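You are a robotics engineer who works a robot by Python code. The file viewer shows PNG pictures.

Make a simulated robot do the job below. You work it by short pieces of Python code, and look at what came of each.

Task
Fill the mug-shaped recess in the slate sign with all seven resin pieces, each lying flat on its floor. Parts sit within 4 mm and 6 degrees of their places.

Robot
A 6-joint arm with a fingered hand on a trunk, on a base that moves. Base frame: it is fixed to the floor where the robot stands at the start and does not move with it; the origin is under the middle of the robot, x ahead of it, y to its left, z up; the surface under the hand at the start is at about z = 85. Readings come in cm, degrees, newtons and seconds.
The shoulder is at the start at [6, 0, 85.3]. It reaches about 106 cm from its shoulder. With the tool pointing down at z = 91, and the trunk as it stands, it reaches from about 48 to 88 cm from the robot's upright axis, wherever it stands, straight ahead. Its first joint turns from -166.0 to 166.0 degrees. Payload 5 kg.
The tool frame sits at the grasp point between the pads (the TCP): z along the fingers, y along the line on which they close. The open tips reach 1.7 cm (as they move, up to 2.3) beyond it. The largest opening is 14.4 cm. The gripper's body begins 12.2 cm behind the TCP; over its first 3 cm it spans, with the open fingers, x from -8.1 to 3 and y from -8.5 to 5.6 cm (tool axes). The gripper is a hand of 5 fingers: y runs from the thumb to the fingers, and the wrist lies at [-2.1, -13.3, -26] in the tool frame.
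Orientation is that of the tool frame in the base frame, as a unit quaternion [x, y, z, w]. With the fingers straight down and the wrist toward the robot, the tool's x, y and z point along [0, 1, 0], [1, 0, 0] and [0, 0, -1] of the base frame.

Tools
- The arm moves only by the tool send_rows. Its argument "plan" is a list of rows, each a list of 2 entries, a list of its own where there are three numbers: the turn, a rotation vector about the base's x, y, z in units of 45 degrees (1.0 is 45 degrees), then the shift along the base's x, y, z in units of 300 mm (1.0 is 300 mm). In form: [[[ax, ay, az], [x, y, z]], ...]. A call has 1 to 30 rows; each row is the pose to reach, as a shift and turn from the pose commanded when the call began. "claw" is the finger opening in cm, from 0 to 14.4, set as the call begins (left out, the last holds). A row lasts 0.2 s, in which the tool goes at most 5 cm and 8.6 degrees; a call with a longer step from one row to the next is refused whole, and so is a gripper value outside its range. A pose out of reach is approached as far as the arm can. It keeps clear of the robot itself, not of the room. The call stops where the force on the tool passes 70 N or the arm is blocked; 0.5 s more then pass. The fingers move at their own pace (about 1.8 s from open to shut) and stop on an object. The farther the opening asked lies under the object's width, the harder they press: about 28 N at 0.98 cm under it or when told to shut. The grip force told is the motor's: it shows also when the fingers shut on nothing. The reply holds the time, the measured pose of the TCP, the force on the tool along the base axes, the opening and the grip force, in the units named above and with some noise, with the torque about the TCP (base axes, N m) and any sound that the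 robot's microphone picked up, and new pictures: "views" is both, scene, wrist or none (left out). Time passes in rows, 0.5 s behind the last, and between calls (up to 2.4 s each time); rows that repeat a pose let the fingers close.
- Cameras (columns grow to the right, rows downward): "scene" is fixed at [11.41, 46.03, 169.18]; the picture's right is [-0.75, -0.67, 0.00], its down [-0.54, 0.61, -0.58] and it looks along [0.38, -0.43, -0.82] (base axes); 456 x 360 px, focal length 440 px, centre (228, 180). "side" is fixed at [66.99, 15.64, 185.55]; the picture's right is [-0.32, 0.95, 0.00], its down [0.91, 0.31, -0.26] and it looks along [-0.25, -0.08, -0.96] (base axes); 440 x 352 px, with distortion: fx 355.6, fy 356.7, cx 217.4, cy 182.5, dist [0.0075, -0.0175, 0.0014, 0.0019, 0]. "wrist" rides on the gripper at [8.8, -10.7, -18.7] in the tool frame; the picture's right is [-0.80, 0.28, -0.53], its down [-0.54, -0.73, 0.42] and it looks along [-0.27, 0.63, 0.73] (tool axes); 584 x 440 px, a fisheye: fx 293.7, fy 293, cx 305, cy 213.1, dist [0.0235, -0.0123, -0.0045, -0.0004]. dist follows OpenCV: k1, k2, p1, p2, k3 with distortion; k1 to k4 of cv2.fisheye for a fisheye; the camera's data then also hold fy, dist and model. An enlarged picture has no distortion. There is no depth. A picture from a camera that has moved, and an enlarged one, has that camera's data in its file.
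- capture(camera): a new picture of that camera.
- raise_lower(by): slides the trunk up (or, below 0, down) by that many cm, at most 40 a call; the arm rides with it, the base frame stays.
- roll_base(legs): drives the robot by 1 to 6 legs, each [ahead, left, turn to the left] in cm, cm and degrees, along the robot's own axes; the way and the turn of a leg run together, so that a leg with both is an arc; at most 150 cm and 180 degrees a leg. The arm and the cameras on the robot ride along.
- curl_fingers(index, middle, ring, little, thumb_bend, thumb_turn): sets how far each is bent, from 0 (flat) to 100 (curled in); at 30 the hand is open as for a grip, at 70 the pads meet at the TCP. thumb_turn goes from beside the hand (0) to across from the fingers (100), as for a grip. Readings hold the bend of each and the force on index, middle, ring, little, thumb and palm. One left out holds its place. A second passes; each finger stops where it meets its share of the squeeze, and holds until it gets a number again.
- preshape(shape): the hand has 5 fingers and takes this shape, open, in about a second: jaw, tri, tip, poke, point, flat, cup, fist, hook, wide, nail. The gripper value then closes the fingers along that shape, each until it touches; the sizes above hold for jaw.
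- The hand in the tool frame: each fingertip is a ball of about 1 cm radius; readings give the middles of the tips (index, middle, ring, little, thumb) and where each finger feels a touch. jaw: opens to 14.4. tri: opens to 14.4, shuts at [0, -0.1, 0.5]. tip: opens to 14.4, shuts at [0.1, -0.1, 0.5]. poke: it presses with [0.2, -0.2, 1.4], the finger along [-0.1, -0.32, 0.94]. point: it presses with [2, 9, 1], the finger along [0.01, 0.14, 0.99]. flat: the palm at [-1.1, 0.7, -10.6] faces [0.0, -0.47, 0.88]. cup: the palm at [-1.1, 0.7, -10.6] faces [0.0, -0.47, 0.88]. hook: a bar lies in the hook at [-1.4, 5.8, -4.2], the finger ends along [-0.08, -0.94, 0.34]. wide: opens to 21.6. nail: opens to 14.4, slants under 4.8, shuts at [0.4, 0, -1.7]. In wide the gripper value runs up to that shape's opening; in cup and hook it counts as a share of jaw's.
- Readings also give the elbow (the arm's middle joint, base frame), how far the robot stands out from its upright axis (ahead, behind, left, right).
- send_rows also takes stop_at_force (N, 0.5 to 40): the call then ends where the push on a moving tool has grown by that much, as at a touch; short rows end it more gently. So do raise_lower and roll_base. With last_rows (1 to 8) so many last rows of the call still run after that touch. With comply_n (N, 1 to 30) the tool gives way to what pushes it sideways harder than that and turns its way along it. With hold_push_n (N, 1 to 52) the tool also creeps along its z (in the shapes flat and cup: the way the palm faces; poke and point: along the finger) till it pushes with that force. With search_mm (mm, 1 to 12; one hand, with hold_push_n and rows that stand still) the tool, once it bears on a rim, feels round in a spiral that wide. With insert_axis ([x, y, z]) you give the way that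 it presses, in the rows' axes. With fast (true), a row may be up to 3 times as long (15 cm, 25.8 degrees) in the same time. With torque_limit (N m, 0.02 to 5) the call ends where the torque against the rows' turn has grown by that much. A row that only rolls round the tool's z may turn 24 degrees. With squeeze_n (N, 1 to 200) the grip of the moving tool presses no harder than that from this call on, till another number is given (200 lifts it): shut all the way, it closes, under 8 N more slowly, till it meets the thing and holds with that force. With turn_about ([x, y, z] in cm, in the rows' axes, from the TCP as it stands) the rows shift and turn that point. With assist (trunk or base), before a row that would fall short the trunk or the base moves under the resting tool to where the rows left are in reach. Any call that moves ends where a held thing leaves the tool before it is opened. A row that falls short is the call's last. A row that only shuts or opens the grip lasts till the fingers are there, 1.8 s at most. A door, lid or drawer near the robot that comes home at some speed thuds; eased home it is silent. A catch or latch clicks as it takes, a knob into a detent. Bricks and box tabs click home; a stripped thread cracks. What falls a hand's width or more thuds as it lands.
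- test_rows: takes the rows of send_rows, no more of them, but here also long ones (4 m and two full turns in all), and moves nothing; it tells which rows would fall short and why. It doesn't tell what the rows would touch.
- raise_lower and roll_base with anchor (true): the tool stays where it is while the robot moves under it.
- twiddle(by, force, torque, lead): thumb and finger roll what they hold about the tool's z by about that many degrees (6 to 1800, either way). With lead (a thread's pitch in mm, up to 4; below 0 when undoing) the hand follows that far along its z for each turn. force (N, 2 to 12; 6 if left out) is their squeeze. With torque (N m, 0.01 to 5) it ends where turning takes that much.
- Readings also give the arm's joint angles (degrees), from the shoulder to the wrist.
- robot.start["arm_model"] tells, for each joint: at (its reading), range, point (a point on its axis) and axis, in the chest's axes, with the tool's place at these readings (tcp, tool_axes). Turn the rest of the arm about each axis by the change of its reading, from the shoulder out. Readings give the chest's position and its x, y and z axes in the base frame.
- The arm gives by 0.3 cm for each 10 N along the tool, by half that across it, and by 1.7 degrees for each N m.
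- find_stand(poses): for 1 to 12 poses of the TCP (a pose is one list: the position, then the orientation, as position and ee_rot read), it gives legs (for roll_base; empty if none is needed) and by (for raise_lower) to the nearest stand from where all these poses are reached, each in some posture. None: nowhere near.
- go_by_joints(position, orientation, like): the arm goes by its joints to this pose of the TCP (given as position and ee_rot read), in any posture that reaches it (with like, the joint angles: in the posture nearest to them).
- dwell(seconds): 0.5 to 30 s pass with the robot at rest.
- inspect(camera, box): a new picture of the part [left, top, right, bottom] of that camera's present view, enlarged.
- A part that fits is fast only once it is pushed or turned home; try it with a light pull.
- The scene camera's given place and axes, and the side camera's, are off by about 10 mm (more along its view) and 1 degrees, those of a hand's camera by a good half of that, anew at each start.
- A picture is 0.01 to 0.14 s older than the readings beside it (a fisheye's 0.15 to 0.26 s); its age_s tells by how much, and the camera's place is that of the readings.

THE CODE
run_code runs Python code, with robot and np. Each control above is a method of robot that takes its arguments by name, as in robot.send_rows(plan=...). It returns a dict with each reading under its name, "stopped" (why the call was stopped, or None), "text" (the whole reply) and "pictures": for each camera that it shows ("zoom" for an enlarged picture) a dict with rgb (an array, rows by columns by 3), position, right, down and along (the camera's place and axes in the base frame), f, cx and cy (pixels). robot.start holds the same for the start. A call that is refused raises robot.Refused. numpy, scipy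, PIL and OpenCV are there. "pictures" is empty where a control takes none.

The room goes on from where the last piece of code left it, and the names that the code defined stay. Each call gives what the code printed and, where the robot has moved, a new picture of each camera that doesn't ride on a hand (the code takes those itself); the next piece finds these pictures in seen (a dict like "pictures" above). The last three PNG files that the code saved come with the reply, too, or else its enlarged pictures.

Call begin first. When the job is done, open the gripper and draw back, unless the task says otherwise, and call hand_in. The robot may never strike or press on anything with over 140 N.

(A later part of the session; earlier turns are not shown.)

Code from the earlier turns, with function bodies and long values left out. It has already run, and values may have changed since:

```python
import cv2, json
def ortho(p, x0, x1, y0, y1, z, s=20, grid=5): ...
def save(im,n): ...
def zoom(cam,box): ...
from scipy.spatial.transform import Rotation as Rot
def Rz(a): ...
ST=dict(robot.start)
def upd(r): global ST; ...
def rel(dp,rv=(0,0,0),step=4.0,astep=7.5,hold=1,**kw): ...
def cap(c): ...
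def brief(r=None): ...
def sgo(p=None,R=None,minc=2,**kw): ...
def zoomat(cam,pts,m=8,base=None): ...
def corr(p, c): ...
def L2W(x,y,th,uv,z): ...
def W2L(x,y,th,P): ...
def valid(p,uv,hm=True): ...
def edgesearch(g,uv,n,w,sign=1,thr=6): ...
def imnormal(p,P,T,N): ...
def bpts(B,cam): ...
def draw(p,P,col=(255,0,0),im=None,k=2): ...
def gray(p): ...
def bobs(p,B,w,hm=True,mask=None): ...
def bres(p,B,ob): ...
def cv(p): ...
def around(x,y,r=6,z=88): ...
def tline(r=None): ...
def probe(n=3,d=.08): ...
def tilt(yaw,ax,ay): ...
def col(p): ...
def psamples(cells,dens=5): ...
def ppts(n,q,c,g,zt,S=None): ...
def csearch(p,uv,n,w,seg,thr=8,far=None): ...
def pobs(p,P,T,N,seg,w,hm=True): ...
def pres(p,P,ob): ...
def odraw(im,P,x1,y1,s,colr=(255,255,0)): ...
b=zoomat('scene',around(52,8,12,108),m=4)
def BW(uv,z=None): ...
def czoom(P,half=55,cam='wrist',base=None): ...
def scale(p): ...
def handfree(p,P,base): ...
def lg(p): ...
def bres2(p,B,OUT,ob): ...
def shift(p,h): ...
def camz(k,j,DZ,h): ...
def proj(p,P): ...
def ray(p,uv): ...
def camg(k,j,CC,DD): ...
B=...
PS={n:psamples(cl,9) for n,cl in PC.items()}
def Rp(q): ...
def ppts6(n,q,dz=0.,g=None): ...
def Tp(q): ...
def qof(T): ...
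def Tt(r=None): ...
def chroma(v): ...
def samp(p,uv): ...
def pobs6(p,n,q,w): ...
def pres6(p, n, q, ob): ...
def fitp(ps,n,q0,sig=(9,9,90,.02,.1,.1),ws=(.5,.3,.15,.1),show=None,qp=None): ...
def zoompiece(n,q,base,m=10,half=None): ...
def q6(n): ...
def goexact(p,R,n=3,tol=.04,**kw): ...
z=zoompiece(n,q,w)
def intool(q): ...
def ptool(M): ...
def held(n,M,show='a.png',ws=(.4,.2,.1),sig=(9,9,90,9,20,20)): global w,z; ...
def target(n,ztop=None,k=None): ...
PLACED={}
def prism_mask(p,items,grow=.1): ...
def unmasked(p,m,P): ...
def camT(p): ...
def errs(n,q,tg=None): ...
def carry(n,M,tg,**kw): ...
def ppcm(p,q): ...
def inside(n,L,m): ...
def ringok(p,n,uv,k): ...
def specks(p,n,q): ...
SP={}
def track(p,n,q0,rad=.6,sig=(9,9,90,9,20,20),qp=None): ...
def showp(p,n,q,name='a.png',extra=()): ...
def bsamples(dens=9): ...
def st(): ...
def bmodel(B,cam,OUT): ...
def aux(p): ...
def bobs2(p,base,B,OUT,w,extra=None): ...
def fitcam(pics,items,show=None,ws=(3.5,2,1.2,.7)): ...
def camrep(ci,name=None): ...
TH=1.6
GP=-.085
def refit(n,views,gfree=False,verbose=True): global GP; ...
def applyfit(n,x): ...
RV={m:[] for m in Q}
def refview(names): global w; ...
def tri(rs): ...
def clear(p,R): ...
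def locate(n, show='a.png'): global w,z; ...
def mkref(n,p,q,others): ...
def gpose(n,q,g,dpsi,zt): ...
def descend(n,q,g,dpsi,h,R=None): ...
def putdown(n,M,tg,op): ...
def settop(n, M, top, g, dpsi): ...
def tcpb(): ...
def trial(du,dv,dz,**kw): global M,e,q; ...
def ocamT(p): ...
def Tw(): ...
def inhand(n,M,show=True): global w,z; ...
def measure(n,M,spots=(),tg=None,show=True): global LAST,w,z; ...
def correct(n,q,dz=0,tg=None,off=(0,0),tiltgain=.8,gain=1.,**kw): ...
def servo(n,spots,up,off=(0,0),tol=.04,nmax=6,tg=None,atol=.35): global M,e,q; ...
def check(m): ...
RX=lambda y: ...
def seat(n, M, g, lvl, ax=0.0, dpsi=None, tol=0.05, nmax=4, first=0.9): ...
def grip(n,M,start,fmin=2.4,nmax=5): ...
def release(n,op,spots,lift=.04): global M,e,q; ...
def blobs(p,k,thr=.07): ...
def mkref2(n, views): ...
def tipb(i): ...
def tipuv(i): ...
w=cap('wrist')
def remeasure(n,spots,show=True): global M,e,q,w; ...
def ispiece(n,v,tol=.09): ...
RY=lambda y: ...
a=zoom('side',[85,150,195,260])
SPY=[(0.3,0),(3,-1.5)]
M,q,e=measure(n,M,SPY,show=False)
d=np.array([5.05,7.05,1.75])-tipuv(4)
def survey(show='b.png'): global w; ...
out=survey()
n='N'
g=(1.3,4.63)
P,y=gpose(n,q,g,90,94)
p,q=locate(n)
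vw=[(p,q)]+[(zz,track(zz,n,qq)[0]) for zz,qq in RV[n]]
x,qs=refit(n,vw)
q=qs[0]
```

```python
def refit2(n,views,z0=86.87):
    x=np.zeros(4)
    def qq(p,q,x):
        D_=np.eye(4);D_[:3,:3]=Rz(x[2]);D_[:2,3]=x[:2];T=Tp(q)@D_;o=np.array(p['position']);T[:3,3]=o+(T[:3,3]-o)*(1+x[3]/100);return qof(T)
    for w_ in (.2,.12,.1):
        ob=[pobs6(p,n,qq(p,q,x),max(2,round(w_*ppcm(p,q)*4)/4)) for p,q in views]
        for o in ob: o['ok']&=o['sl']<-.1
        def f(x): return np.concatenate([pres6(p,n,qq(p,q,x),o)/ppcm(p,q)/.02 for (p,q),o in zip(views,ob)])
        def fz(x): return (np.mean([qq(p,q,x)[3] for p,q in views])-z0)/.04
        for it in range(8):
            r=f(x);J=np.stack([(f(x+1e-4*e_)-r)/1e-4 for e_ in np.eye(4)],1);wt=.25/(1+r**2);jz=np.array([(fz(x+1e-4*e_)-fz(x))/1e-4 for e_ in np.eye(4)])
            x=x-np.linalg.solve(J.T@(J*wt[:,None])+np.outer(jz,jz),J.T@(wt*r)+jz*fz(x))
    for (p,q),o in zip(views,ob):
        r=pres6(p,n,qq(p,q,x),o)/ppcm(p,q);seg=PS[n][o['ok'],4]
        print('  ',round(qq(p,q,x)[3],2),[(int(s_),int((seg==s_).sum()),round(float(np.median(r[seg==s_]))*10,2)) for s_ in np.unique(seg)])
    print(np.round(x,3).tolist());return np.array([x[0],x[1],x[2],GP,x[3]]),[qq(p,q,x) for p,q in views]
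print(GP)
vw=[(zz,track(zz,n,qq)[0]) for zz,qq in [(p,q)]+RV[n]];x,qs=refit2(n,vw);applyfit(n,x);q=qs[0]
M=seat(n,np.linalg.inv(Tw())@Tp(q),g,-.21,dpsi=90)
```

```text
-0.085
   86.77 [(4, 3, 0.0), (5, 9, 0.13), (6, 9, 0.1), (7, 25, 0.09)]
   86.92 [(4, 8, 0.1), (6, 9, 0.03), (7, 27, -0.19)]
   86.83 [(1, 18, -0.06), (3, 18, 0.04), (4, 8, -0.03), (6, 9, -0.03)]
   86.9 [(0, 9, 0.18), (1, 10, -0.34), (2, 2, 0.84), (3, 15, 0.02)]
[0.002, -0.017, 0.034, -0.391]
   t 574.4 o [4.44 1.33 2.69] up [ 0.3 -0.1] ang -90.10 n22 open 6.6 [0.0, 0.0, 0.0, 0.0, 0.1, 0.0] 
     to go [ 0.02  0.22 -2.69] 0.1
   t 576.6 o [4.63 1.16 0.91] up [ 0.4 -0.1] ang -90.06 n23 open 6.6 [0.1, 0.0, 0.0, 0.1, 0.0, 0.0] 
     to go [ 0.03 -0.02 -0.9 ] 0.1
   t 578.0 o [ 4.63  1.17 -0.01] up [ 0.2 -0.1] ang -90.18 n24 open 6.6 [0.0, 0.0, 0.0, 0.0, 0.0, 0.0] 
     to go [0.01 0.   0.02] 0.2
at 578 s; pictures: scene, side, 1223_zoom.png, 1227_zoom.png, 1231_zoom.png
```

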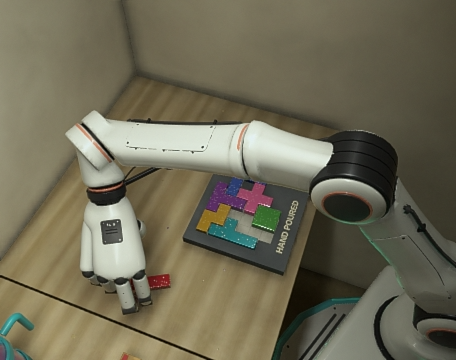

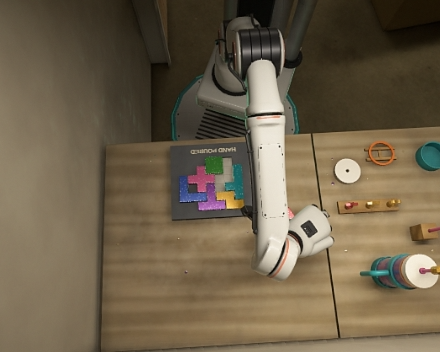

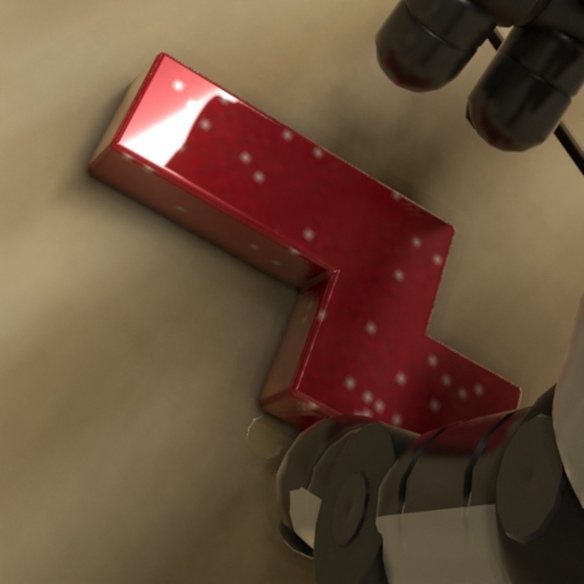

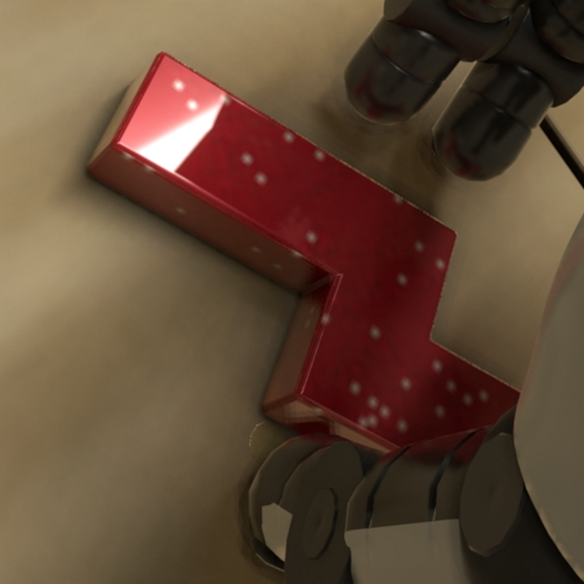

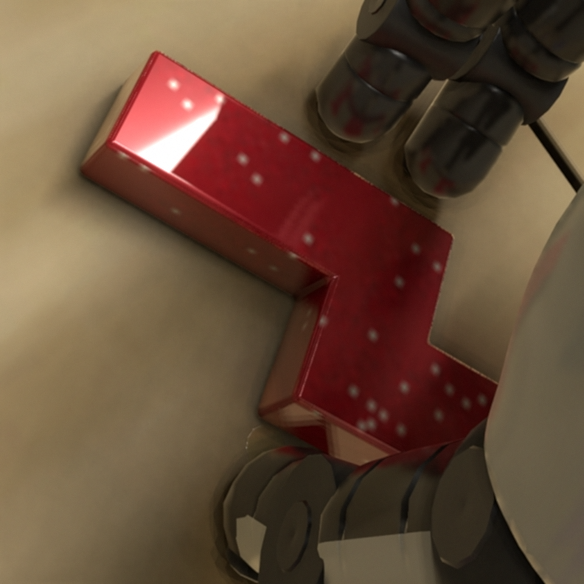

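```python
M=grip(n,M,4.58,fmin=2.4);z0=M[2,3]
rel([0,0,.6],step=.2,hold=2);M=inhand(n,M,False);assert M[2,3]<z0+.15
rel([0,0,4],step=.8,hold=0)
carry(n,M,target(n,91.6),step=1.5,astep=4);carry(n,M,target(n,90.3),step=.6,hold=3);st();print(ST['joint angles'])
SPN=[(-.5,-.5),(3.5,-1),(5.5,5.5)]
M,q,e=measure(n,M,SPN,show=False)
print(servo(n,SPN,1.76,off=(.07,.06),tol=.05));showp(LAST['pz'],n,q);camrep(LAST['ci'],'b.png')
def cross(names):
    A=camT(cv(w));Bc=camT(LAST['ci']['ps'][0]);D_=np.linalg.inv(A)@Bc;d=np.r_[D_[:3,3],np.degrees(Rot.from_matrix(D_[:3,:3]).as_rotvec())]
    for m in names:
        q_,inf=track(corr(cv(zoompiece(m,PLACED[m],w,14)),d),m,PLACED[m]);print('   ',m,np.round(errs(m,q_),2),'was',np.round(errs(m,PLACED[m]),2),inf['n'])
cross('OXV')
```

```text
claw 4.58 4.58 [1.7, 1.3, 0.0, 0.0, 2.7, 0.0] 1.5
['mean force: [-0.01, 0.24, 0.11]', 'touch: [[1.17, 2.31, 0.64], [-1.18, 2.39, 0.6], -, -, [0.07, -2.74, 0.5]]'] [[1.33, 3.22, 0.59], [-1.21, 3.28, 0.61], [-3.37, -0.93, -8.78], [-5.23, -1.1, -9.62], [0.01, -3.7, 0.41]]
   t 580.3 o [4.63 1.08 0.05] up [ 0.2 -0.2] ang -90.47 n21 open 4.58 [1.7, 1.3, 0.0, 0.0, 2.7, 0.0] 
   t 581.5 o [4.65 1.03 0.1 ] up [ 0.5 -0.5] ang -90.41 n20 open 4.54 [0.6, 0.6, 0.1, 0.0, 1.3, 0.1] 
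    [39.07, 8.32, 90.22] open 4.51 [0.5, 0.5, 0.0, 0.0, 1.1, 0.0] ['mean force: [0.05, 0.28, -0.59]'] 
[4.0, 5.2, 0.0, 109.5, 1.4, 101.2, -155.3]
N: du 0.095 dv 0.165 dth -0.35 up 1.79 tilt [ 0.3 -0.3] | o [4.63 1.   0.14] up [ 0.7 -0.6] ang -90.41 n21 | cam n165 med0.29 off [ 0.12  0.11 -0.15 -0.02] | [0.5, 0.5, 0.0, 0.0, 1.1, 0.0]
N: du 0.085 dv -0.018 dth 0.14 up 1.85 tilt [-0. -0.] | o [4.63 1.   0.14] up [ 0.8 -0.7] ang -90.39 n21 | cam n163 med0.27 off [ 0.02  0.08 -0.13  0.05] | [0.5, 0.5, 0.0, 0.1, 0.9, 0.0]
N: du 0.069 dv 0.087 dth 0.11 up 1.74 tilt [-0. -0.] | o [4.63 1.   0.13] up [ 0.7 -0.7] ang -90.40 n21 | cam n161 med0.39 off [ 0.1   0.12 -0.14 -0.03] | [0.4, 0.5, 0.1, 0.0, 1.1, 0.0]
True
   1.0 [(4, 94, 0.14, 0.56)]
   3.8 [(4, 1, -0.13, 0.13)]
   4.6 [(4, 27, -0.01, 0.06)]
   3.5 [(4, 17, -0.34, 0.52)]
   3.7 [(4, 22, 0.01, 0.03)]
    O [-0.04  0.05 -0.07 -0.16] was [ 0.12 -0.06 -0.05 -0.06] 34
    X [ 0.01 -0.03  0.02  0.05] was [ 0.03 -0.    0.06  0.08] 23
    V [-0.05  0.02 -0.2  -0.05] was [ 0.04 -0.05  0.01 -0.  ] 38
at 590 s; pictures: scene, side, a.png, b.png
```

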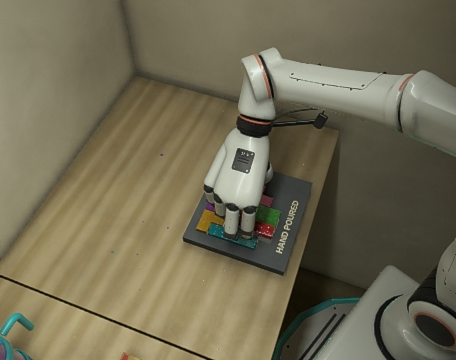

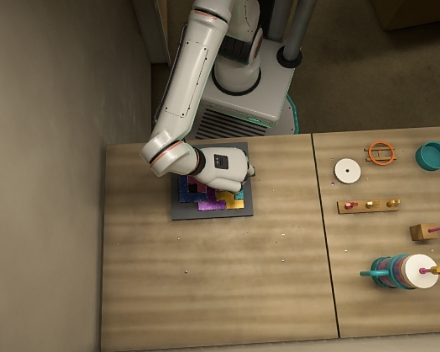

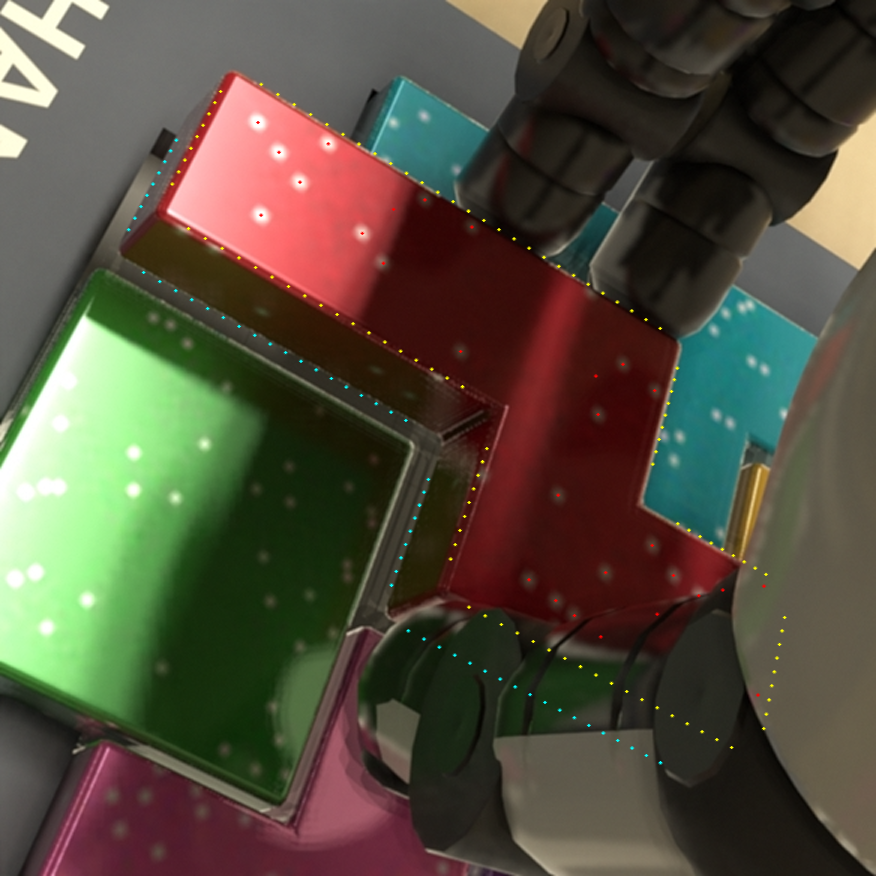

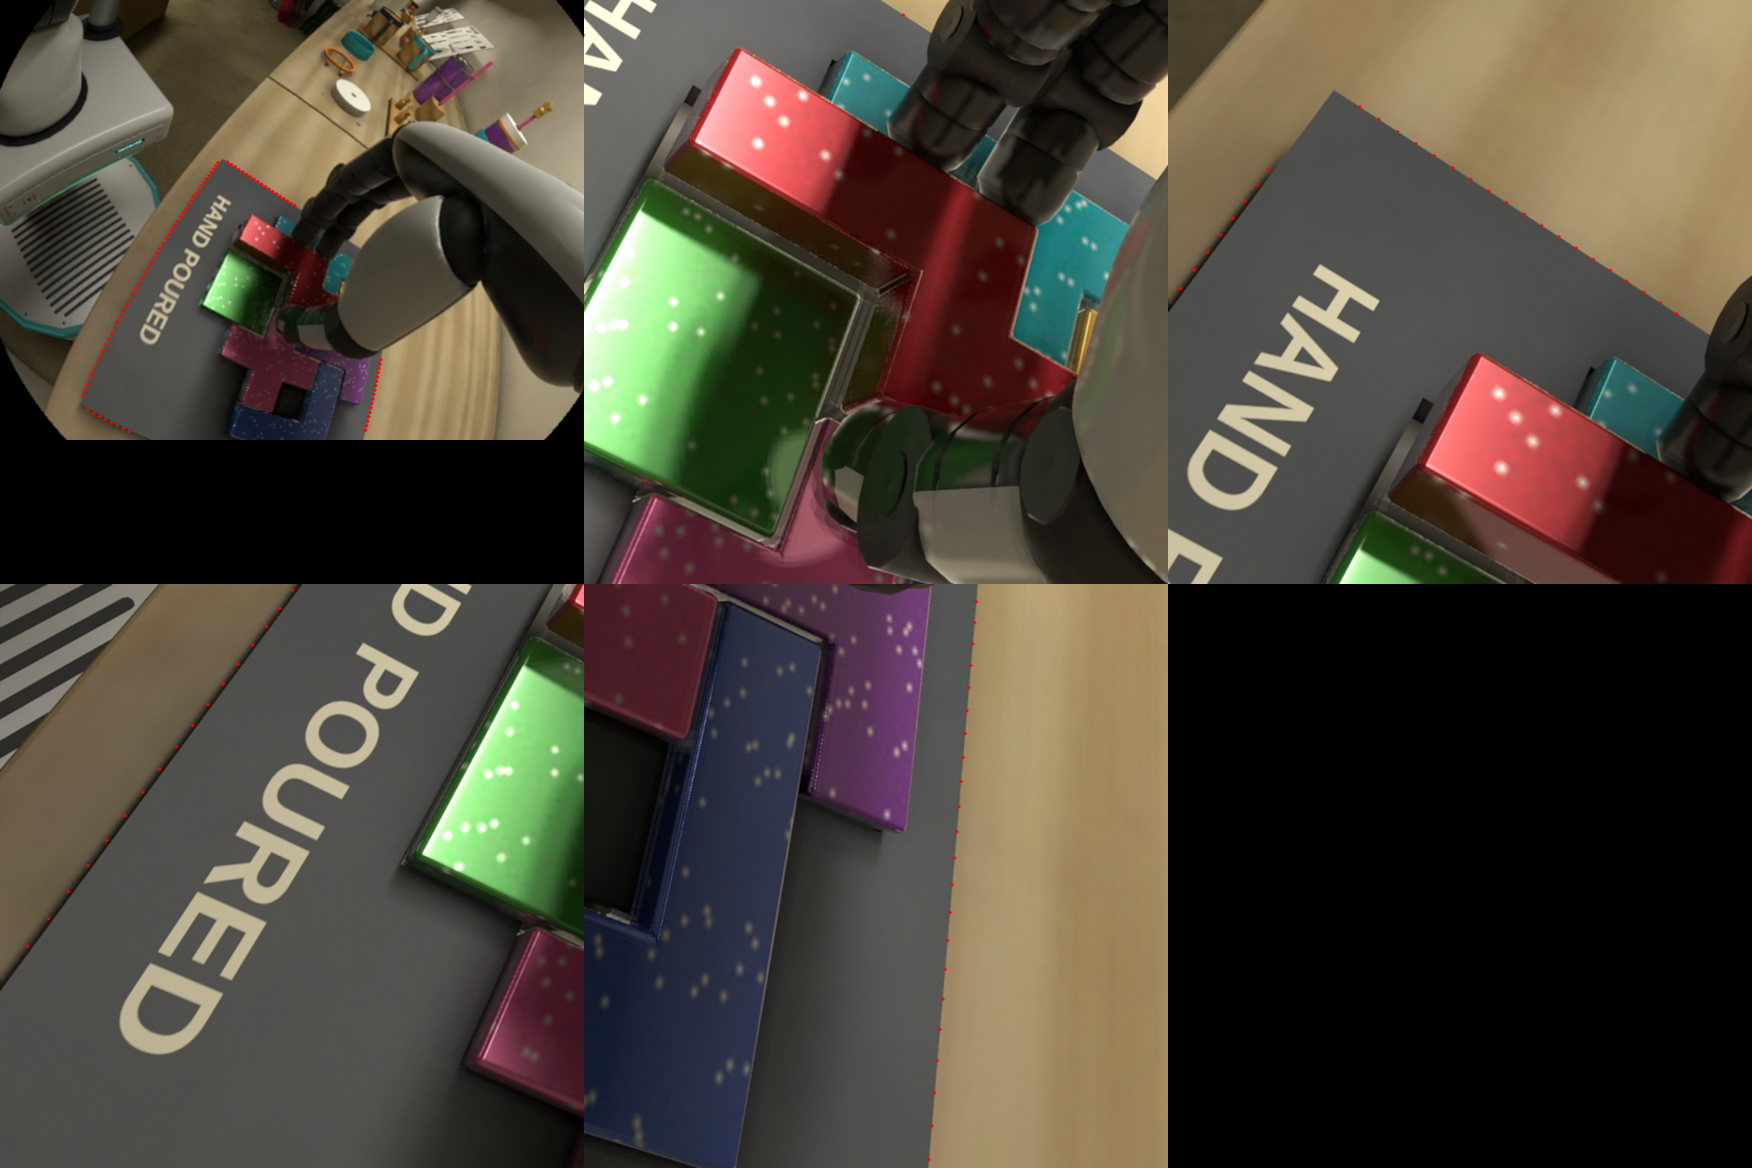

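```python
REF={}
for m,up_ in dict(T=-.01,V=0,X=.07,S=.035,O=-.045,Y=-.045).items():
    SP[m]=SP[m]*(1+up_/23);qq=out[m].copy() if m!='X' else (out[m]+PLACED[m])/2
    qq[2]=target(m)[2]+errs(m,out[m] if m!='X' else PLACED[m])[2];qq[3]=B[5]-B[6]+TH;qq[4:]=0;REF[m]=qq;print(m,errs(m,qq))
def fitcam2(pics,refs):
    # camera against the seated pieces' specks
    base=[cv(p) for p in pics];d=np.zeros(6);sig=np.array([.15,.15,.15,.3,.3,.3]);obs=[]
    for m,p in refs:
        p=cv(p);q_,inf=track(p,m,REF[m],rad=.5)
        if inf['n']>=8:
            T=Tp(REF[m]);obs.append((m,p,(SP[m]@T[:3,:3].T+T[:3,3])[inf['ok']],inf['uv'][inf['ok']],ppcm(p,q_)))
    def f(x): return np.concatenate([(proj(corr(p,x),P)-uv).ravel()/k/.025/np.sqrt(len(P)/6) for m,p,P,uv,k in obs])
    for it in range(8):
        r=f(d);J=np.stack([(f(d+1e-4*e_)-r)/1e-4 for e_ in np.eye(6)],1);H=J.T@J+np.diag(1/sig**2);d=d-np.linalg.solve(H,J.T@r+d/sig**2)
    return d,{m:(len(P),np.round(((proj(corr(p,d),P)-uv)/k).mean(0),3).tolist()) for m,p,P,uv,k in obs}
def measure2(n,M,names='OXVY',verbose=False):
    global w,z,LAST
    w=cap('wrist');q=qof(Tw()@M);z=zoompiece(n,q,w,14);q,inf=track(cv(z),n,q,rad=.9);M=np.linalg.inv(Tw())@Tp(q)
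    d,info=fitcam2([w],[(m,zoompiece(m,REF[m],w,10)) for m in names])
    X=camT(corr(cv(w),d))@np.linalg.inv(camT(cv(w)));qb=qof(X@Tp(q));e=errs(n,qb)
    print('%s: du %.3f dv %.3f dth %.2f up %.2f tilt %s | %s n%d | off %s | %s'%(n,*e,np.round(qb[4:],1),ptool(M),inf['n'],np.round((qb-q)[[0,1,3,2]],2),ST['finger forces']))
    if verbose: print(info)
    LAST=dict(X=X,q=qb,pz=corr(cv(z),d),T=X@Tw());return M,qb,e
M,q,e=measure2(n,M,verbose=True)
pz=LAST['pz'];im=showp(pz,n,q,None);P=bpts(B,pz['position'])[0];Pt=P.copy();Pt[:,2]=B[5];im=draw(pz,Pt,(255,0,255),im,1.5);save(im,'a.png')
```

```text
T [0.06 0.06 0.45 0.  ]
V [ 0.03 -0.02 -0.14  0.  ]
X [ 0.04 -0.02  0.06  0.  ]
S [ 0.06  0.05 -0.02  0.  ]
O [ 0.07 -0.04 -0.06  0.  ]
Y [-0.08  0.    0.16  0.  ]
N: du 0.141 dv 0.027 dth 0.12 up 1.82 tilt [ 0.  -0.1] | o [4.63 1.   0.14] up [ 0.8 -0.7] ang -90.40 n21 | off [ 0.07  0.02 -0.06 -0.02] | [0.4, 0.5, 0.1, 0.0, 1.1, 0.0]
{'O': (33, [-0.012, 0.003]), 'X': (23, [0.014, -0.013]), 'V': (38, [-0.007, 0.007]), 'Y': (14, [0.004, 0.003])}
at 590 s; pictures: a.png
```

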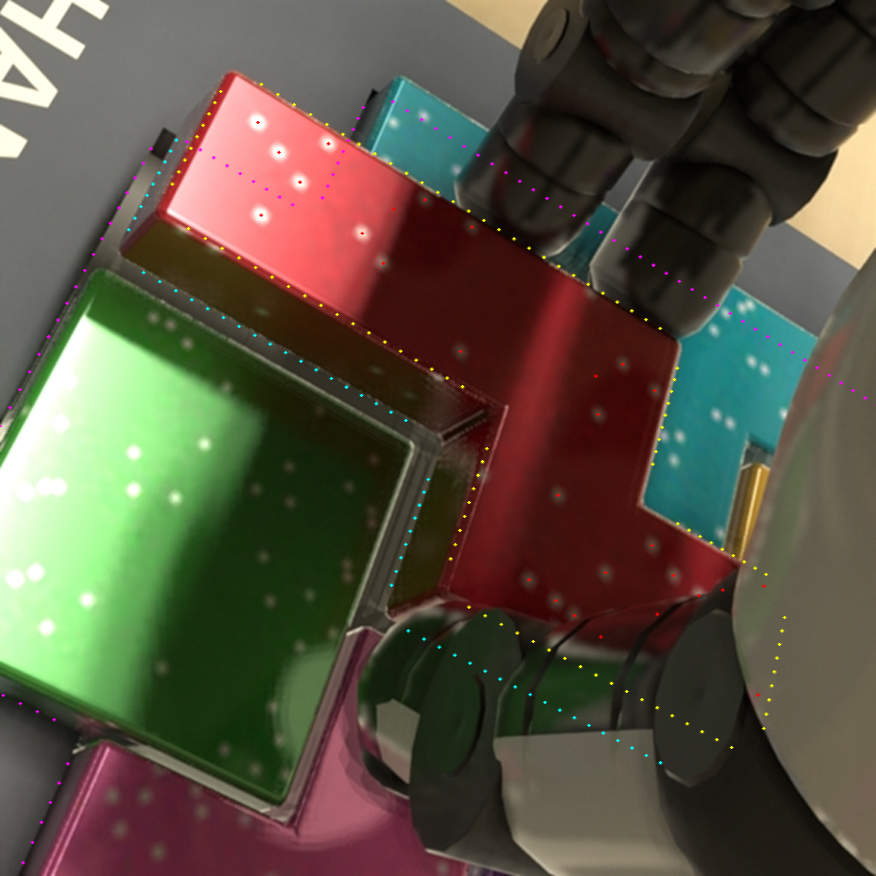

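```python
OFF=np.array([.07,.06])
for up_ in (1.68,1.45,1.33):
    for i in range(4):
        correct(n,q,dz=up_-e[3],off=OFF,gain=.8,tiltgain=.5,stop_at_force=2);stp=ST['stopped'];M,q,e=measure2(n,M)
        if stp or (np.abs(e[:2]-OFF).max()<.055 and abs(e[2])<.45 and e[3]<up_+.08): break
    if stp: print(stp);break
print(tline());showp(LAST['pz'],n,q)
```

```text
N: du 0.049 dv 0.054 dth 0.12 up 1.66 tilt [ 0.  -0.1] | o [4.63 1.   0.14] up [ 0.8 -0.6] ang -90.40 n21 | off [ 0.01  0.06 -0.13  0.07] | [0.5, 0.5, 0.0, 0.0, 1.0, 0.0]
N: du 0.099 dv 0.027 dth -0.38 up 1.45 tilt [-0.1  0. ] | o [4.63 1.   0.14] up [ 0.8 -0.7] ang -90.39 n21 | off [-0.06 -0.08 -0.03  0.01] | [0.5, 0.5, 0.1, 0.1, 1.1, 0.0]
N: du 0.107 dv 0.024 dth 0.19 up 1.44 tilt [0.1 0. ] | o [4.63 0.99 0.14] up [ 0.8 -0.7] ang -90.41 n21 | off [ 0.05 -0.02 -0.09 -0.  ] | [0.5, 0.5, 0.1, 0.0, 1.0, 0.1]
stopped in row 3: the force on the tool changed by as much as was asked; the commanded pose now lies on the row's line, as far along as the tool got
['mean force: [0.75, -0.19, 0.14]', 'touch: [[1.2, 2.4, 0.66], [-1.26, 2.35, 0.66], -, -, [-0.01, -2.73, 0.49]]']
at 594 s; pictures: scene, side, a.png
```

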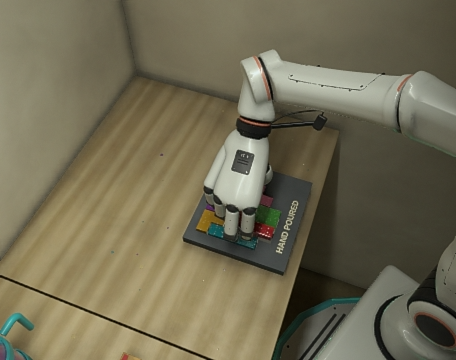

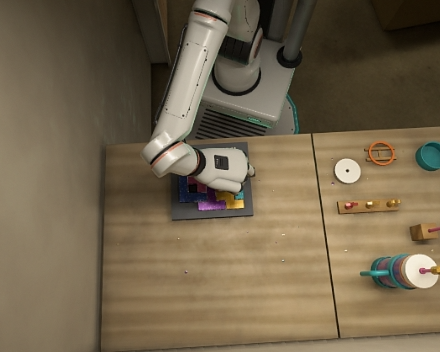

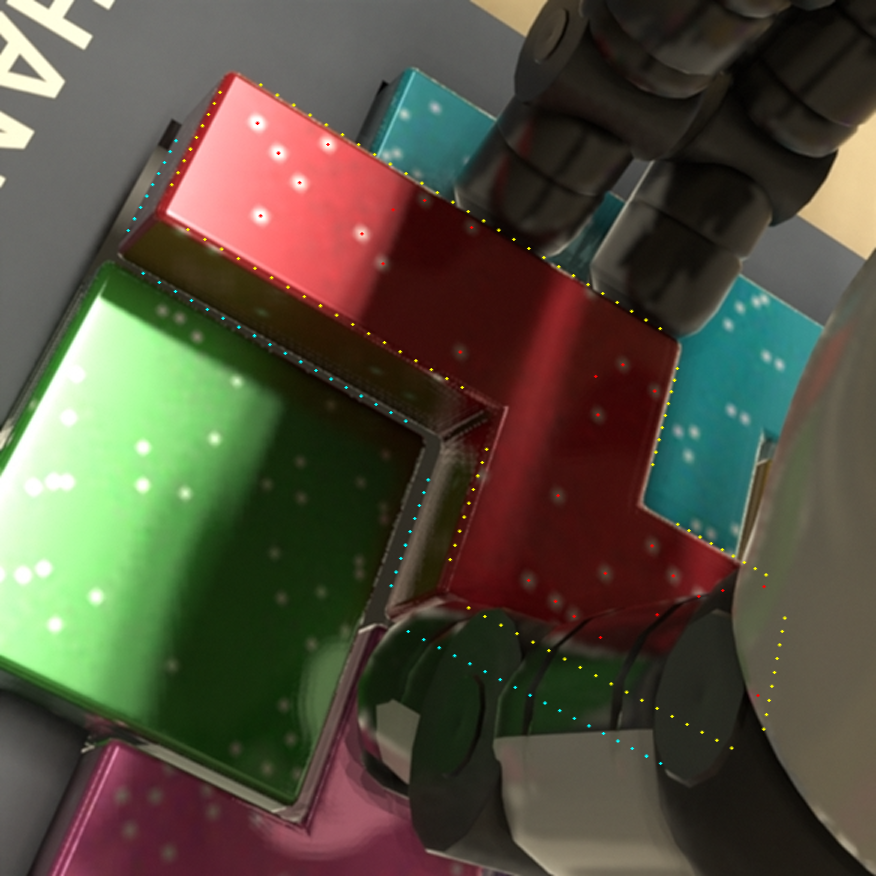

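```python
rel([0,0,0],claw=5.6,hold=3);st()
w=cap('wrist');q0=qof(np.linalg.inv(LAST['X'])@Tp(target(n)));M,q,e=measure2(n,np.linalg.inv(Tw())@Tp(q0),verbose=True);showp(LAST['pz'],n,q)
```

```text
[39.08, 8.42, 89.78] open 5.35 [0.1, 0.0, 0.0, 0.0, 0.0, 0.0] ['mean force: [-0.03, 0.21, 0.07]'] 
N: du 0.107 dv 0.083 dth -0.86 up -0.01 tilt [-0.2 -0.3] | o [4.55 1.09 1.63] up [ 1.  -0.4] ang -89.37 n18 | off [ 0.07 -0.02 -0.08 -0.02] | [0.1, 0.0, 0.0, 0.0, 0.0, 0.0]
{'O': (34, [-0.009, 0.007]), 'X': (22, [0.014, -0.013]), 'V': (38, [-0.008, 0.008]), 'Y': (18, [0.002, -0.001])}
at 596 s; pictures: scene, side, a.png
```

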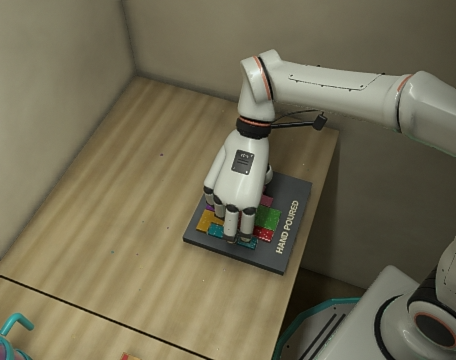

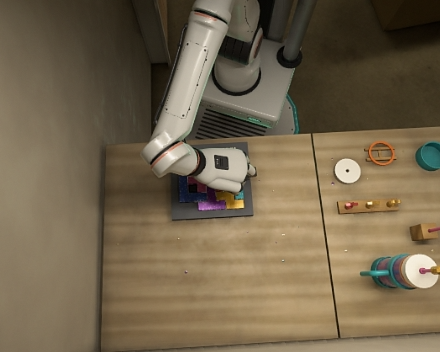

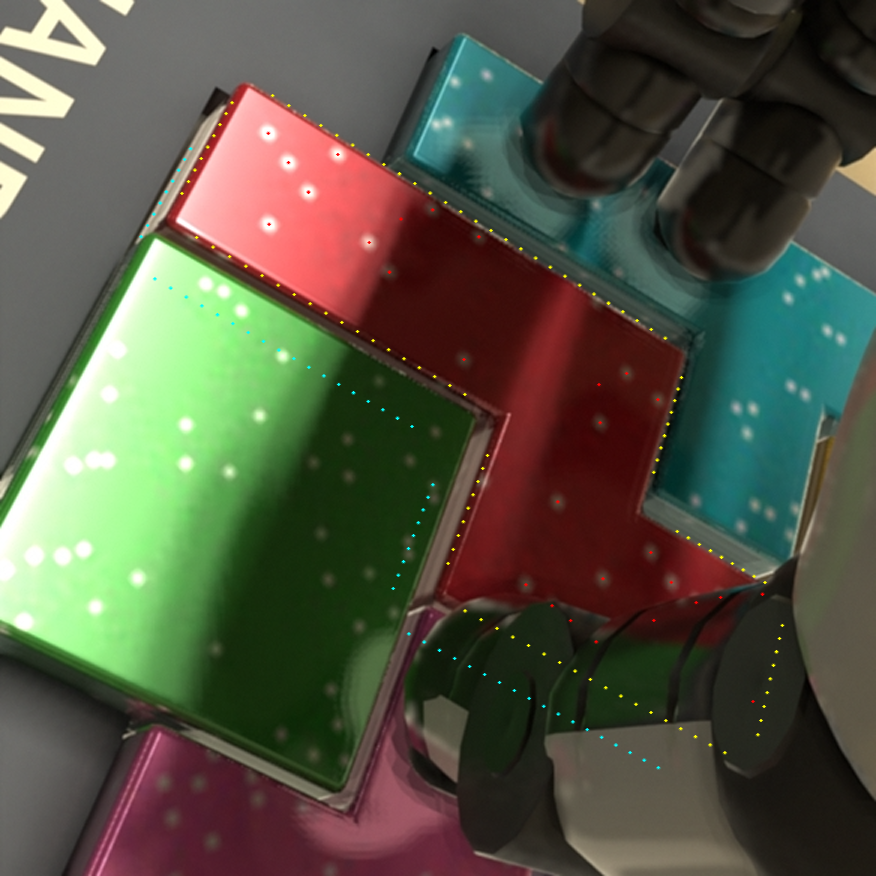

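```python
PLACED['N']=q
rel([0,0,2],step=.5,hold=0);rel([0,0,5],step=1.5)
sgo([54,4,96],25,step=3,hold=3);o1=survey('a.png')
sgo([44,-5,97],-60,step=3,hold=3);o2=survey('b.png')
sgo([52,4,106],0,step=3);upd(robot.preshape(shape='jaw'));rel([0,0,0],claw=14.4,hold=4)
sgo([52,24,114],10,step=3,hold=3);brief()
a=zoom('side',[160,130,270,230]);b=zoom('scene',[170,140,330,290])
save(np.hstack([cv2.resize(a['rgb'],(880,702),interpolation=cv2.INTER_CUBIC),cv2.resize(b['rgb'],(889,702),interpolation=cv2.INTER_CUBIC)]),'c.png')
```

```text
T du 0.07 dv 0.05 dth 0.42 up -0.00 tilt [-0.2  0.1] n44
V du 0.04 dv -0.02 dth -0.10 up -0.00 tilt [-0.2 -0.2] n37
X du 0.07 dv -0.03 dth 0.07 up 0.03 tilt [-0.3 -0.4] n24
S du 0.06 dv 0.06 dth -0.02 up 0.01 tilt [0.  0.2] n26
O du 0.07 dv -0.04 dth -0.01 up -0.01 tilt [-0.1  0.1] n37
Y du -0.05 dv -0.02 dth 0.12 up -0.01 tilt [-0.6  0.4] n22
N du 0.11 dv 0.08 dth -0.79 up 0.01 tilt [ 0.6 -0.4] n18
cam [-0.04 -0.03 -0.03  0.13  0.11 -0.14] 340 0.18207562606345395
Traceback (most recent call last):
  File "code96", line 5, in <module>
    sgo([44,-5,97],-60,step=3,hold=3);o2=survey('b.png')
                                         ~~~~~~^^^^^^^^^
  File "code90", line 6, in survey
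    d,ci=fitcam([w]+list(zs.values())+[czoom(BW(s_),60,base=w) for s_ in ((-1,-1),(6,0))],list(PLACED.items()));ims=[];out={}
                                       ~~~~~^^^^^^^^^^^^^^^^^^
  File "code23", line 5, in czoom
    return zoom(cam,[int(max(0,u[0]-half)),int(max(0,u[1]-half)),int(min(W,u[0]+half)),int(min(H,u[1]+half))])
  File "code2", line 43, in zoom
    def zoom(cam,box): return robot.inspect(camera=cam,box=box)['pictures']['zoom']
                              ~~~~~~~~~~~~~^^^^^^^^^^^^^^^^^^^^
Refused: 441 is not a number from 0 to 440
at 605 s; pictures: scene, side, a.png
```

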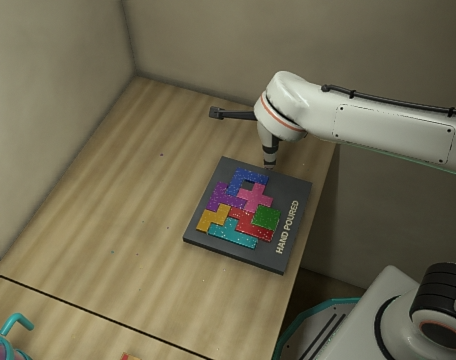

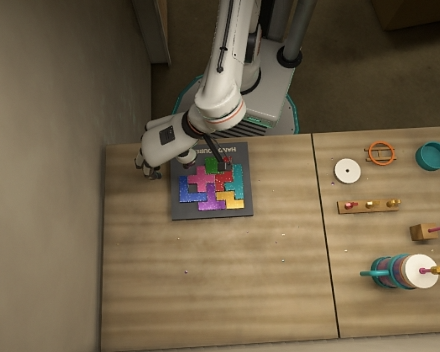

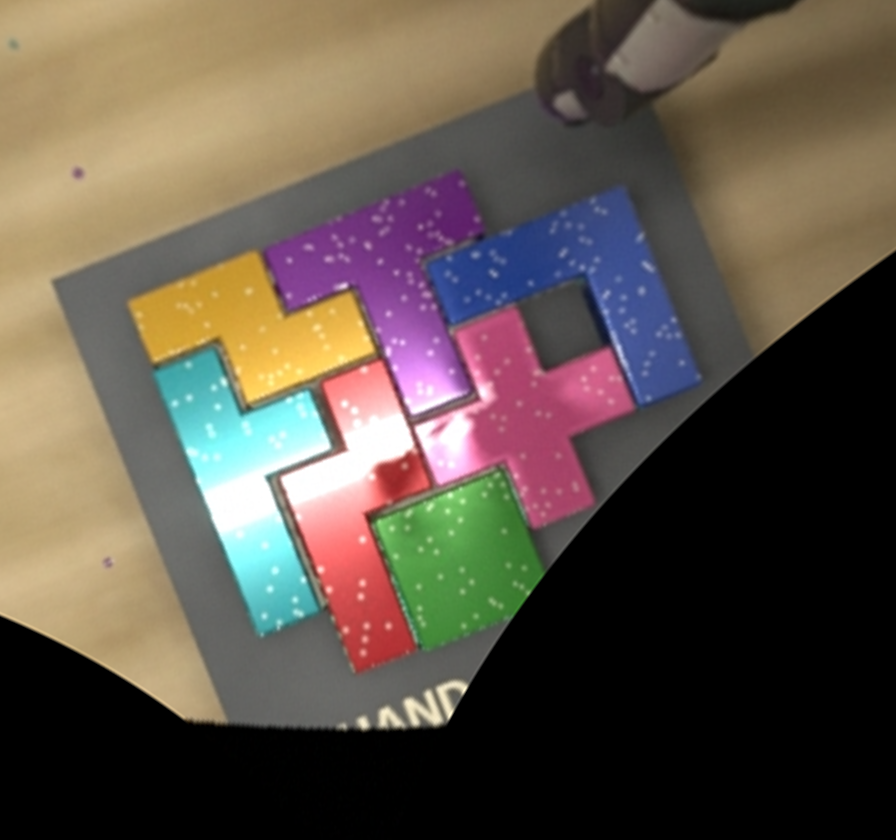

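```python
sgo([40,0,96],-55,step=3,hold=3);w=cap('wrist')
zz=zoomat('wrist',BW([[-1,-1],[7,0],[7,6],[-1,6]],88),base=cv(w),m=0);save(cv2.resize(zz['rgb'],None,fx=1.5,fy=1.5,interpolation=cv2.INTER_CUBIC),'b.png')
sgo([54,6,106],0,step=3);upd(robot.preshape(shape='jaw'));rel([0,0,0],claw=14.4,hold=4)
sgo([52,28,116],20,step=3,hold=3);brief()
a=zoom('side',[160,130,270,230]);b=zoom('scene',[170,140,330,290])
save(np.hstack([cv2.resize(a['rgb'],(880,702),interpolation=cv2.INTER_CUBIC),cv2.resize(b['rgb'],(889,702),interpolation=cv2.INTER_CUBIC)]),'c.png')
```

```text
t 613.7 p [ 51.88  27.94 115.81] yaw 20.0 z [0.001, 0.004, -1.0] F [-0.6, 0.4, 0.9] open 14.13 gf 0.0 ff [0.1, 0.1, 0.0, 0.0, 0.0, 0.0] stop None ['mean force: [0.03, 0.3, -0.02]', "joints allow a turn about the tool's z of: [80.0, -90.0]"]
at 614 s; pictures: scene, side, b.png, c.png
```

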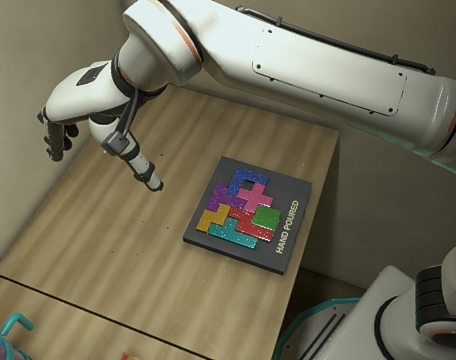

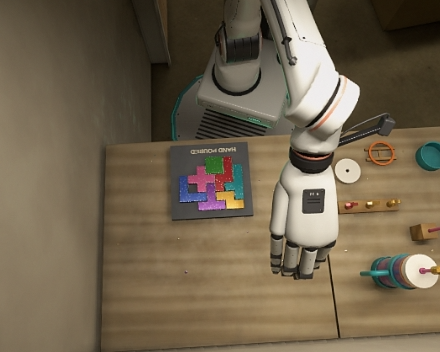

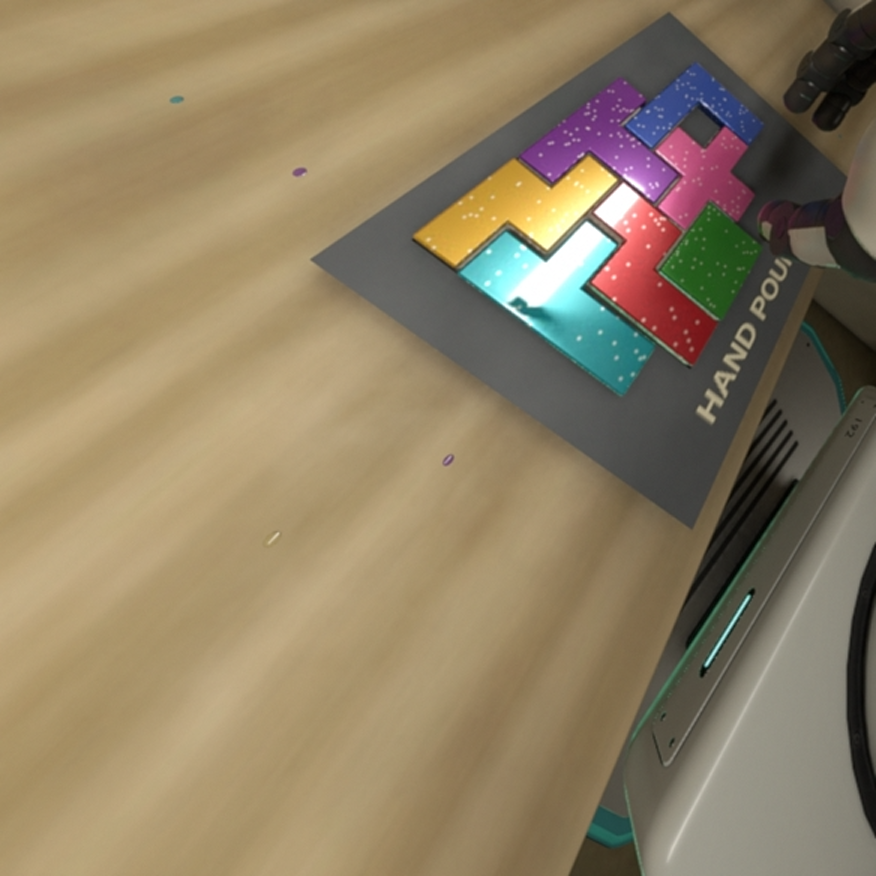

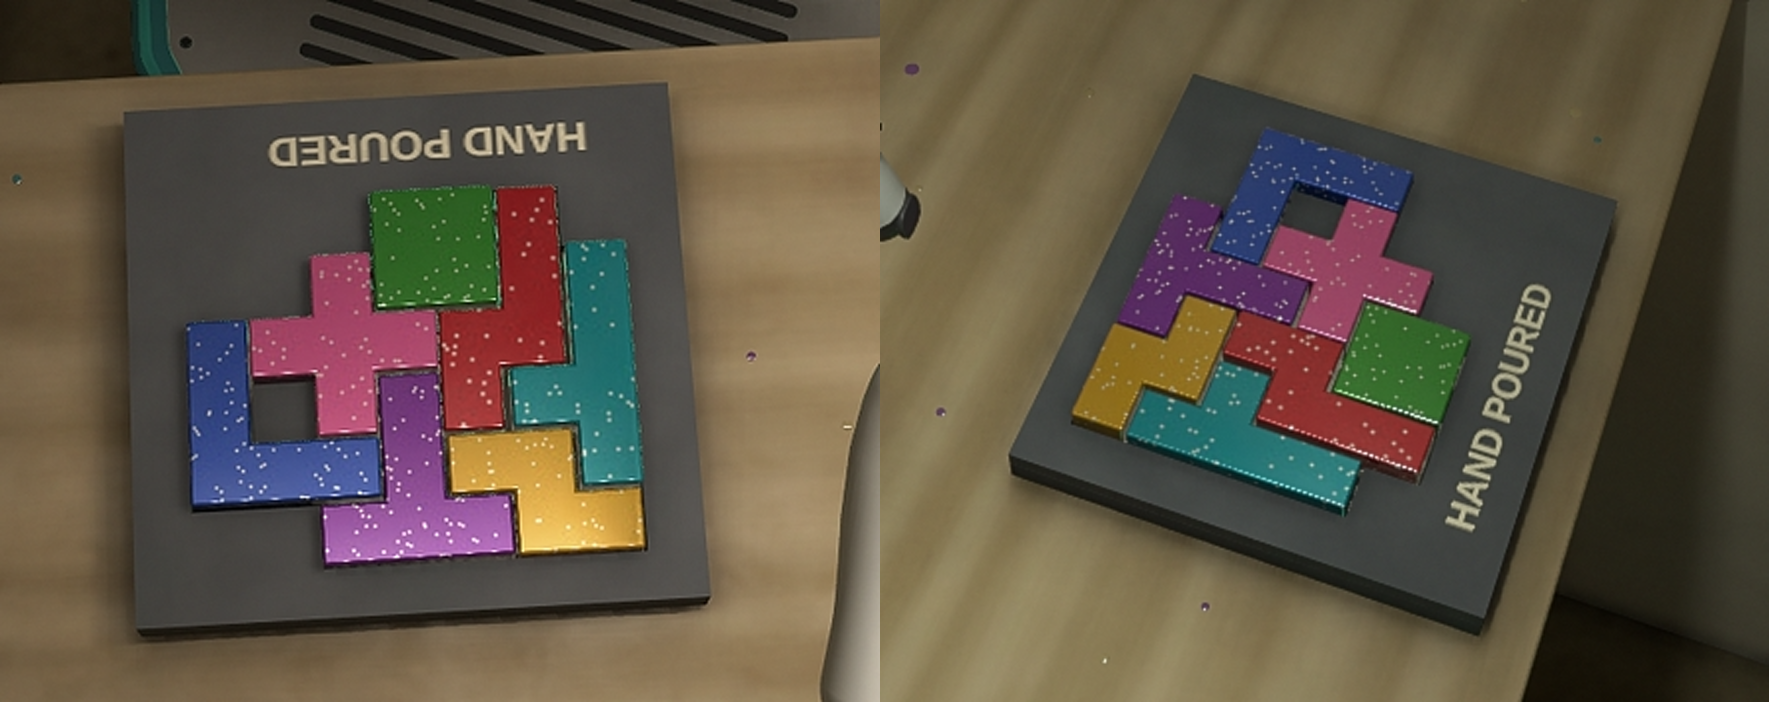

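Request:
hand_in()

```text
Handed in.
```

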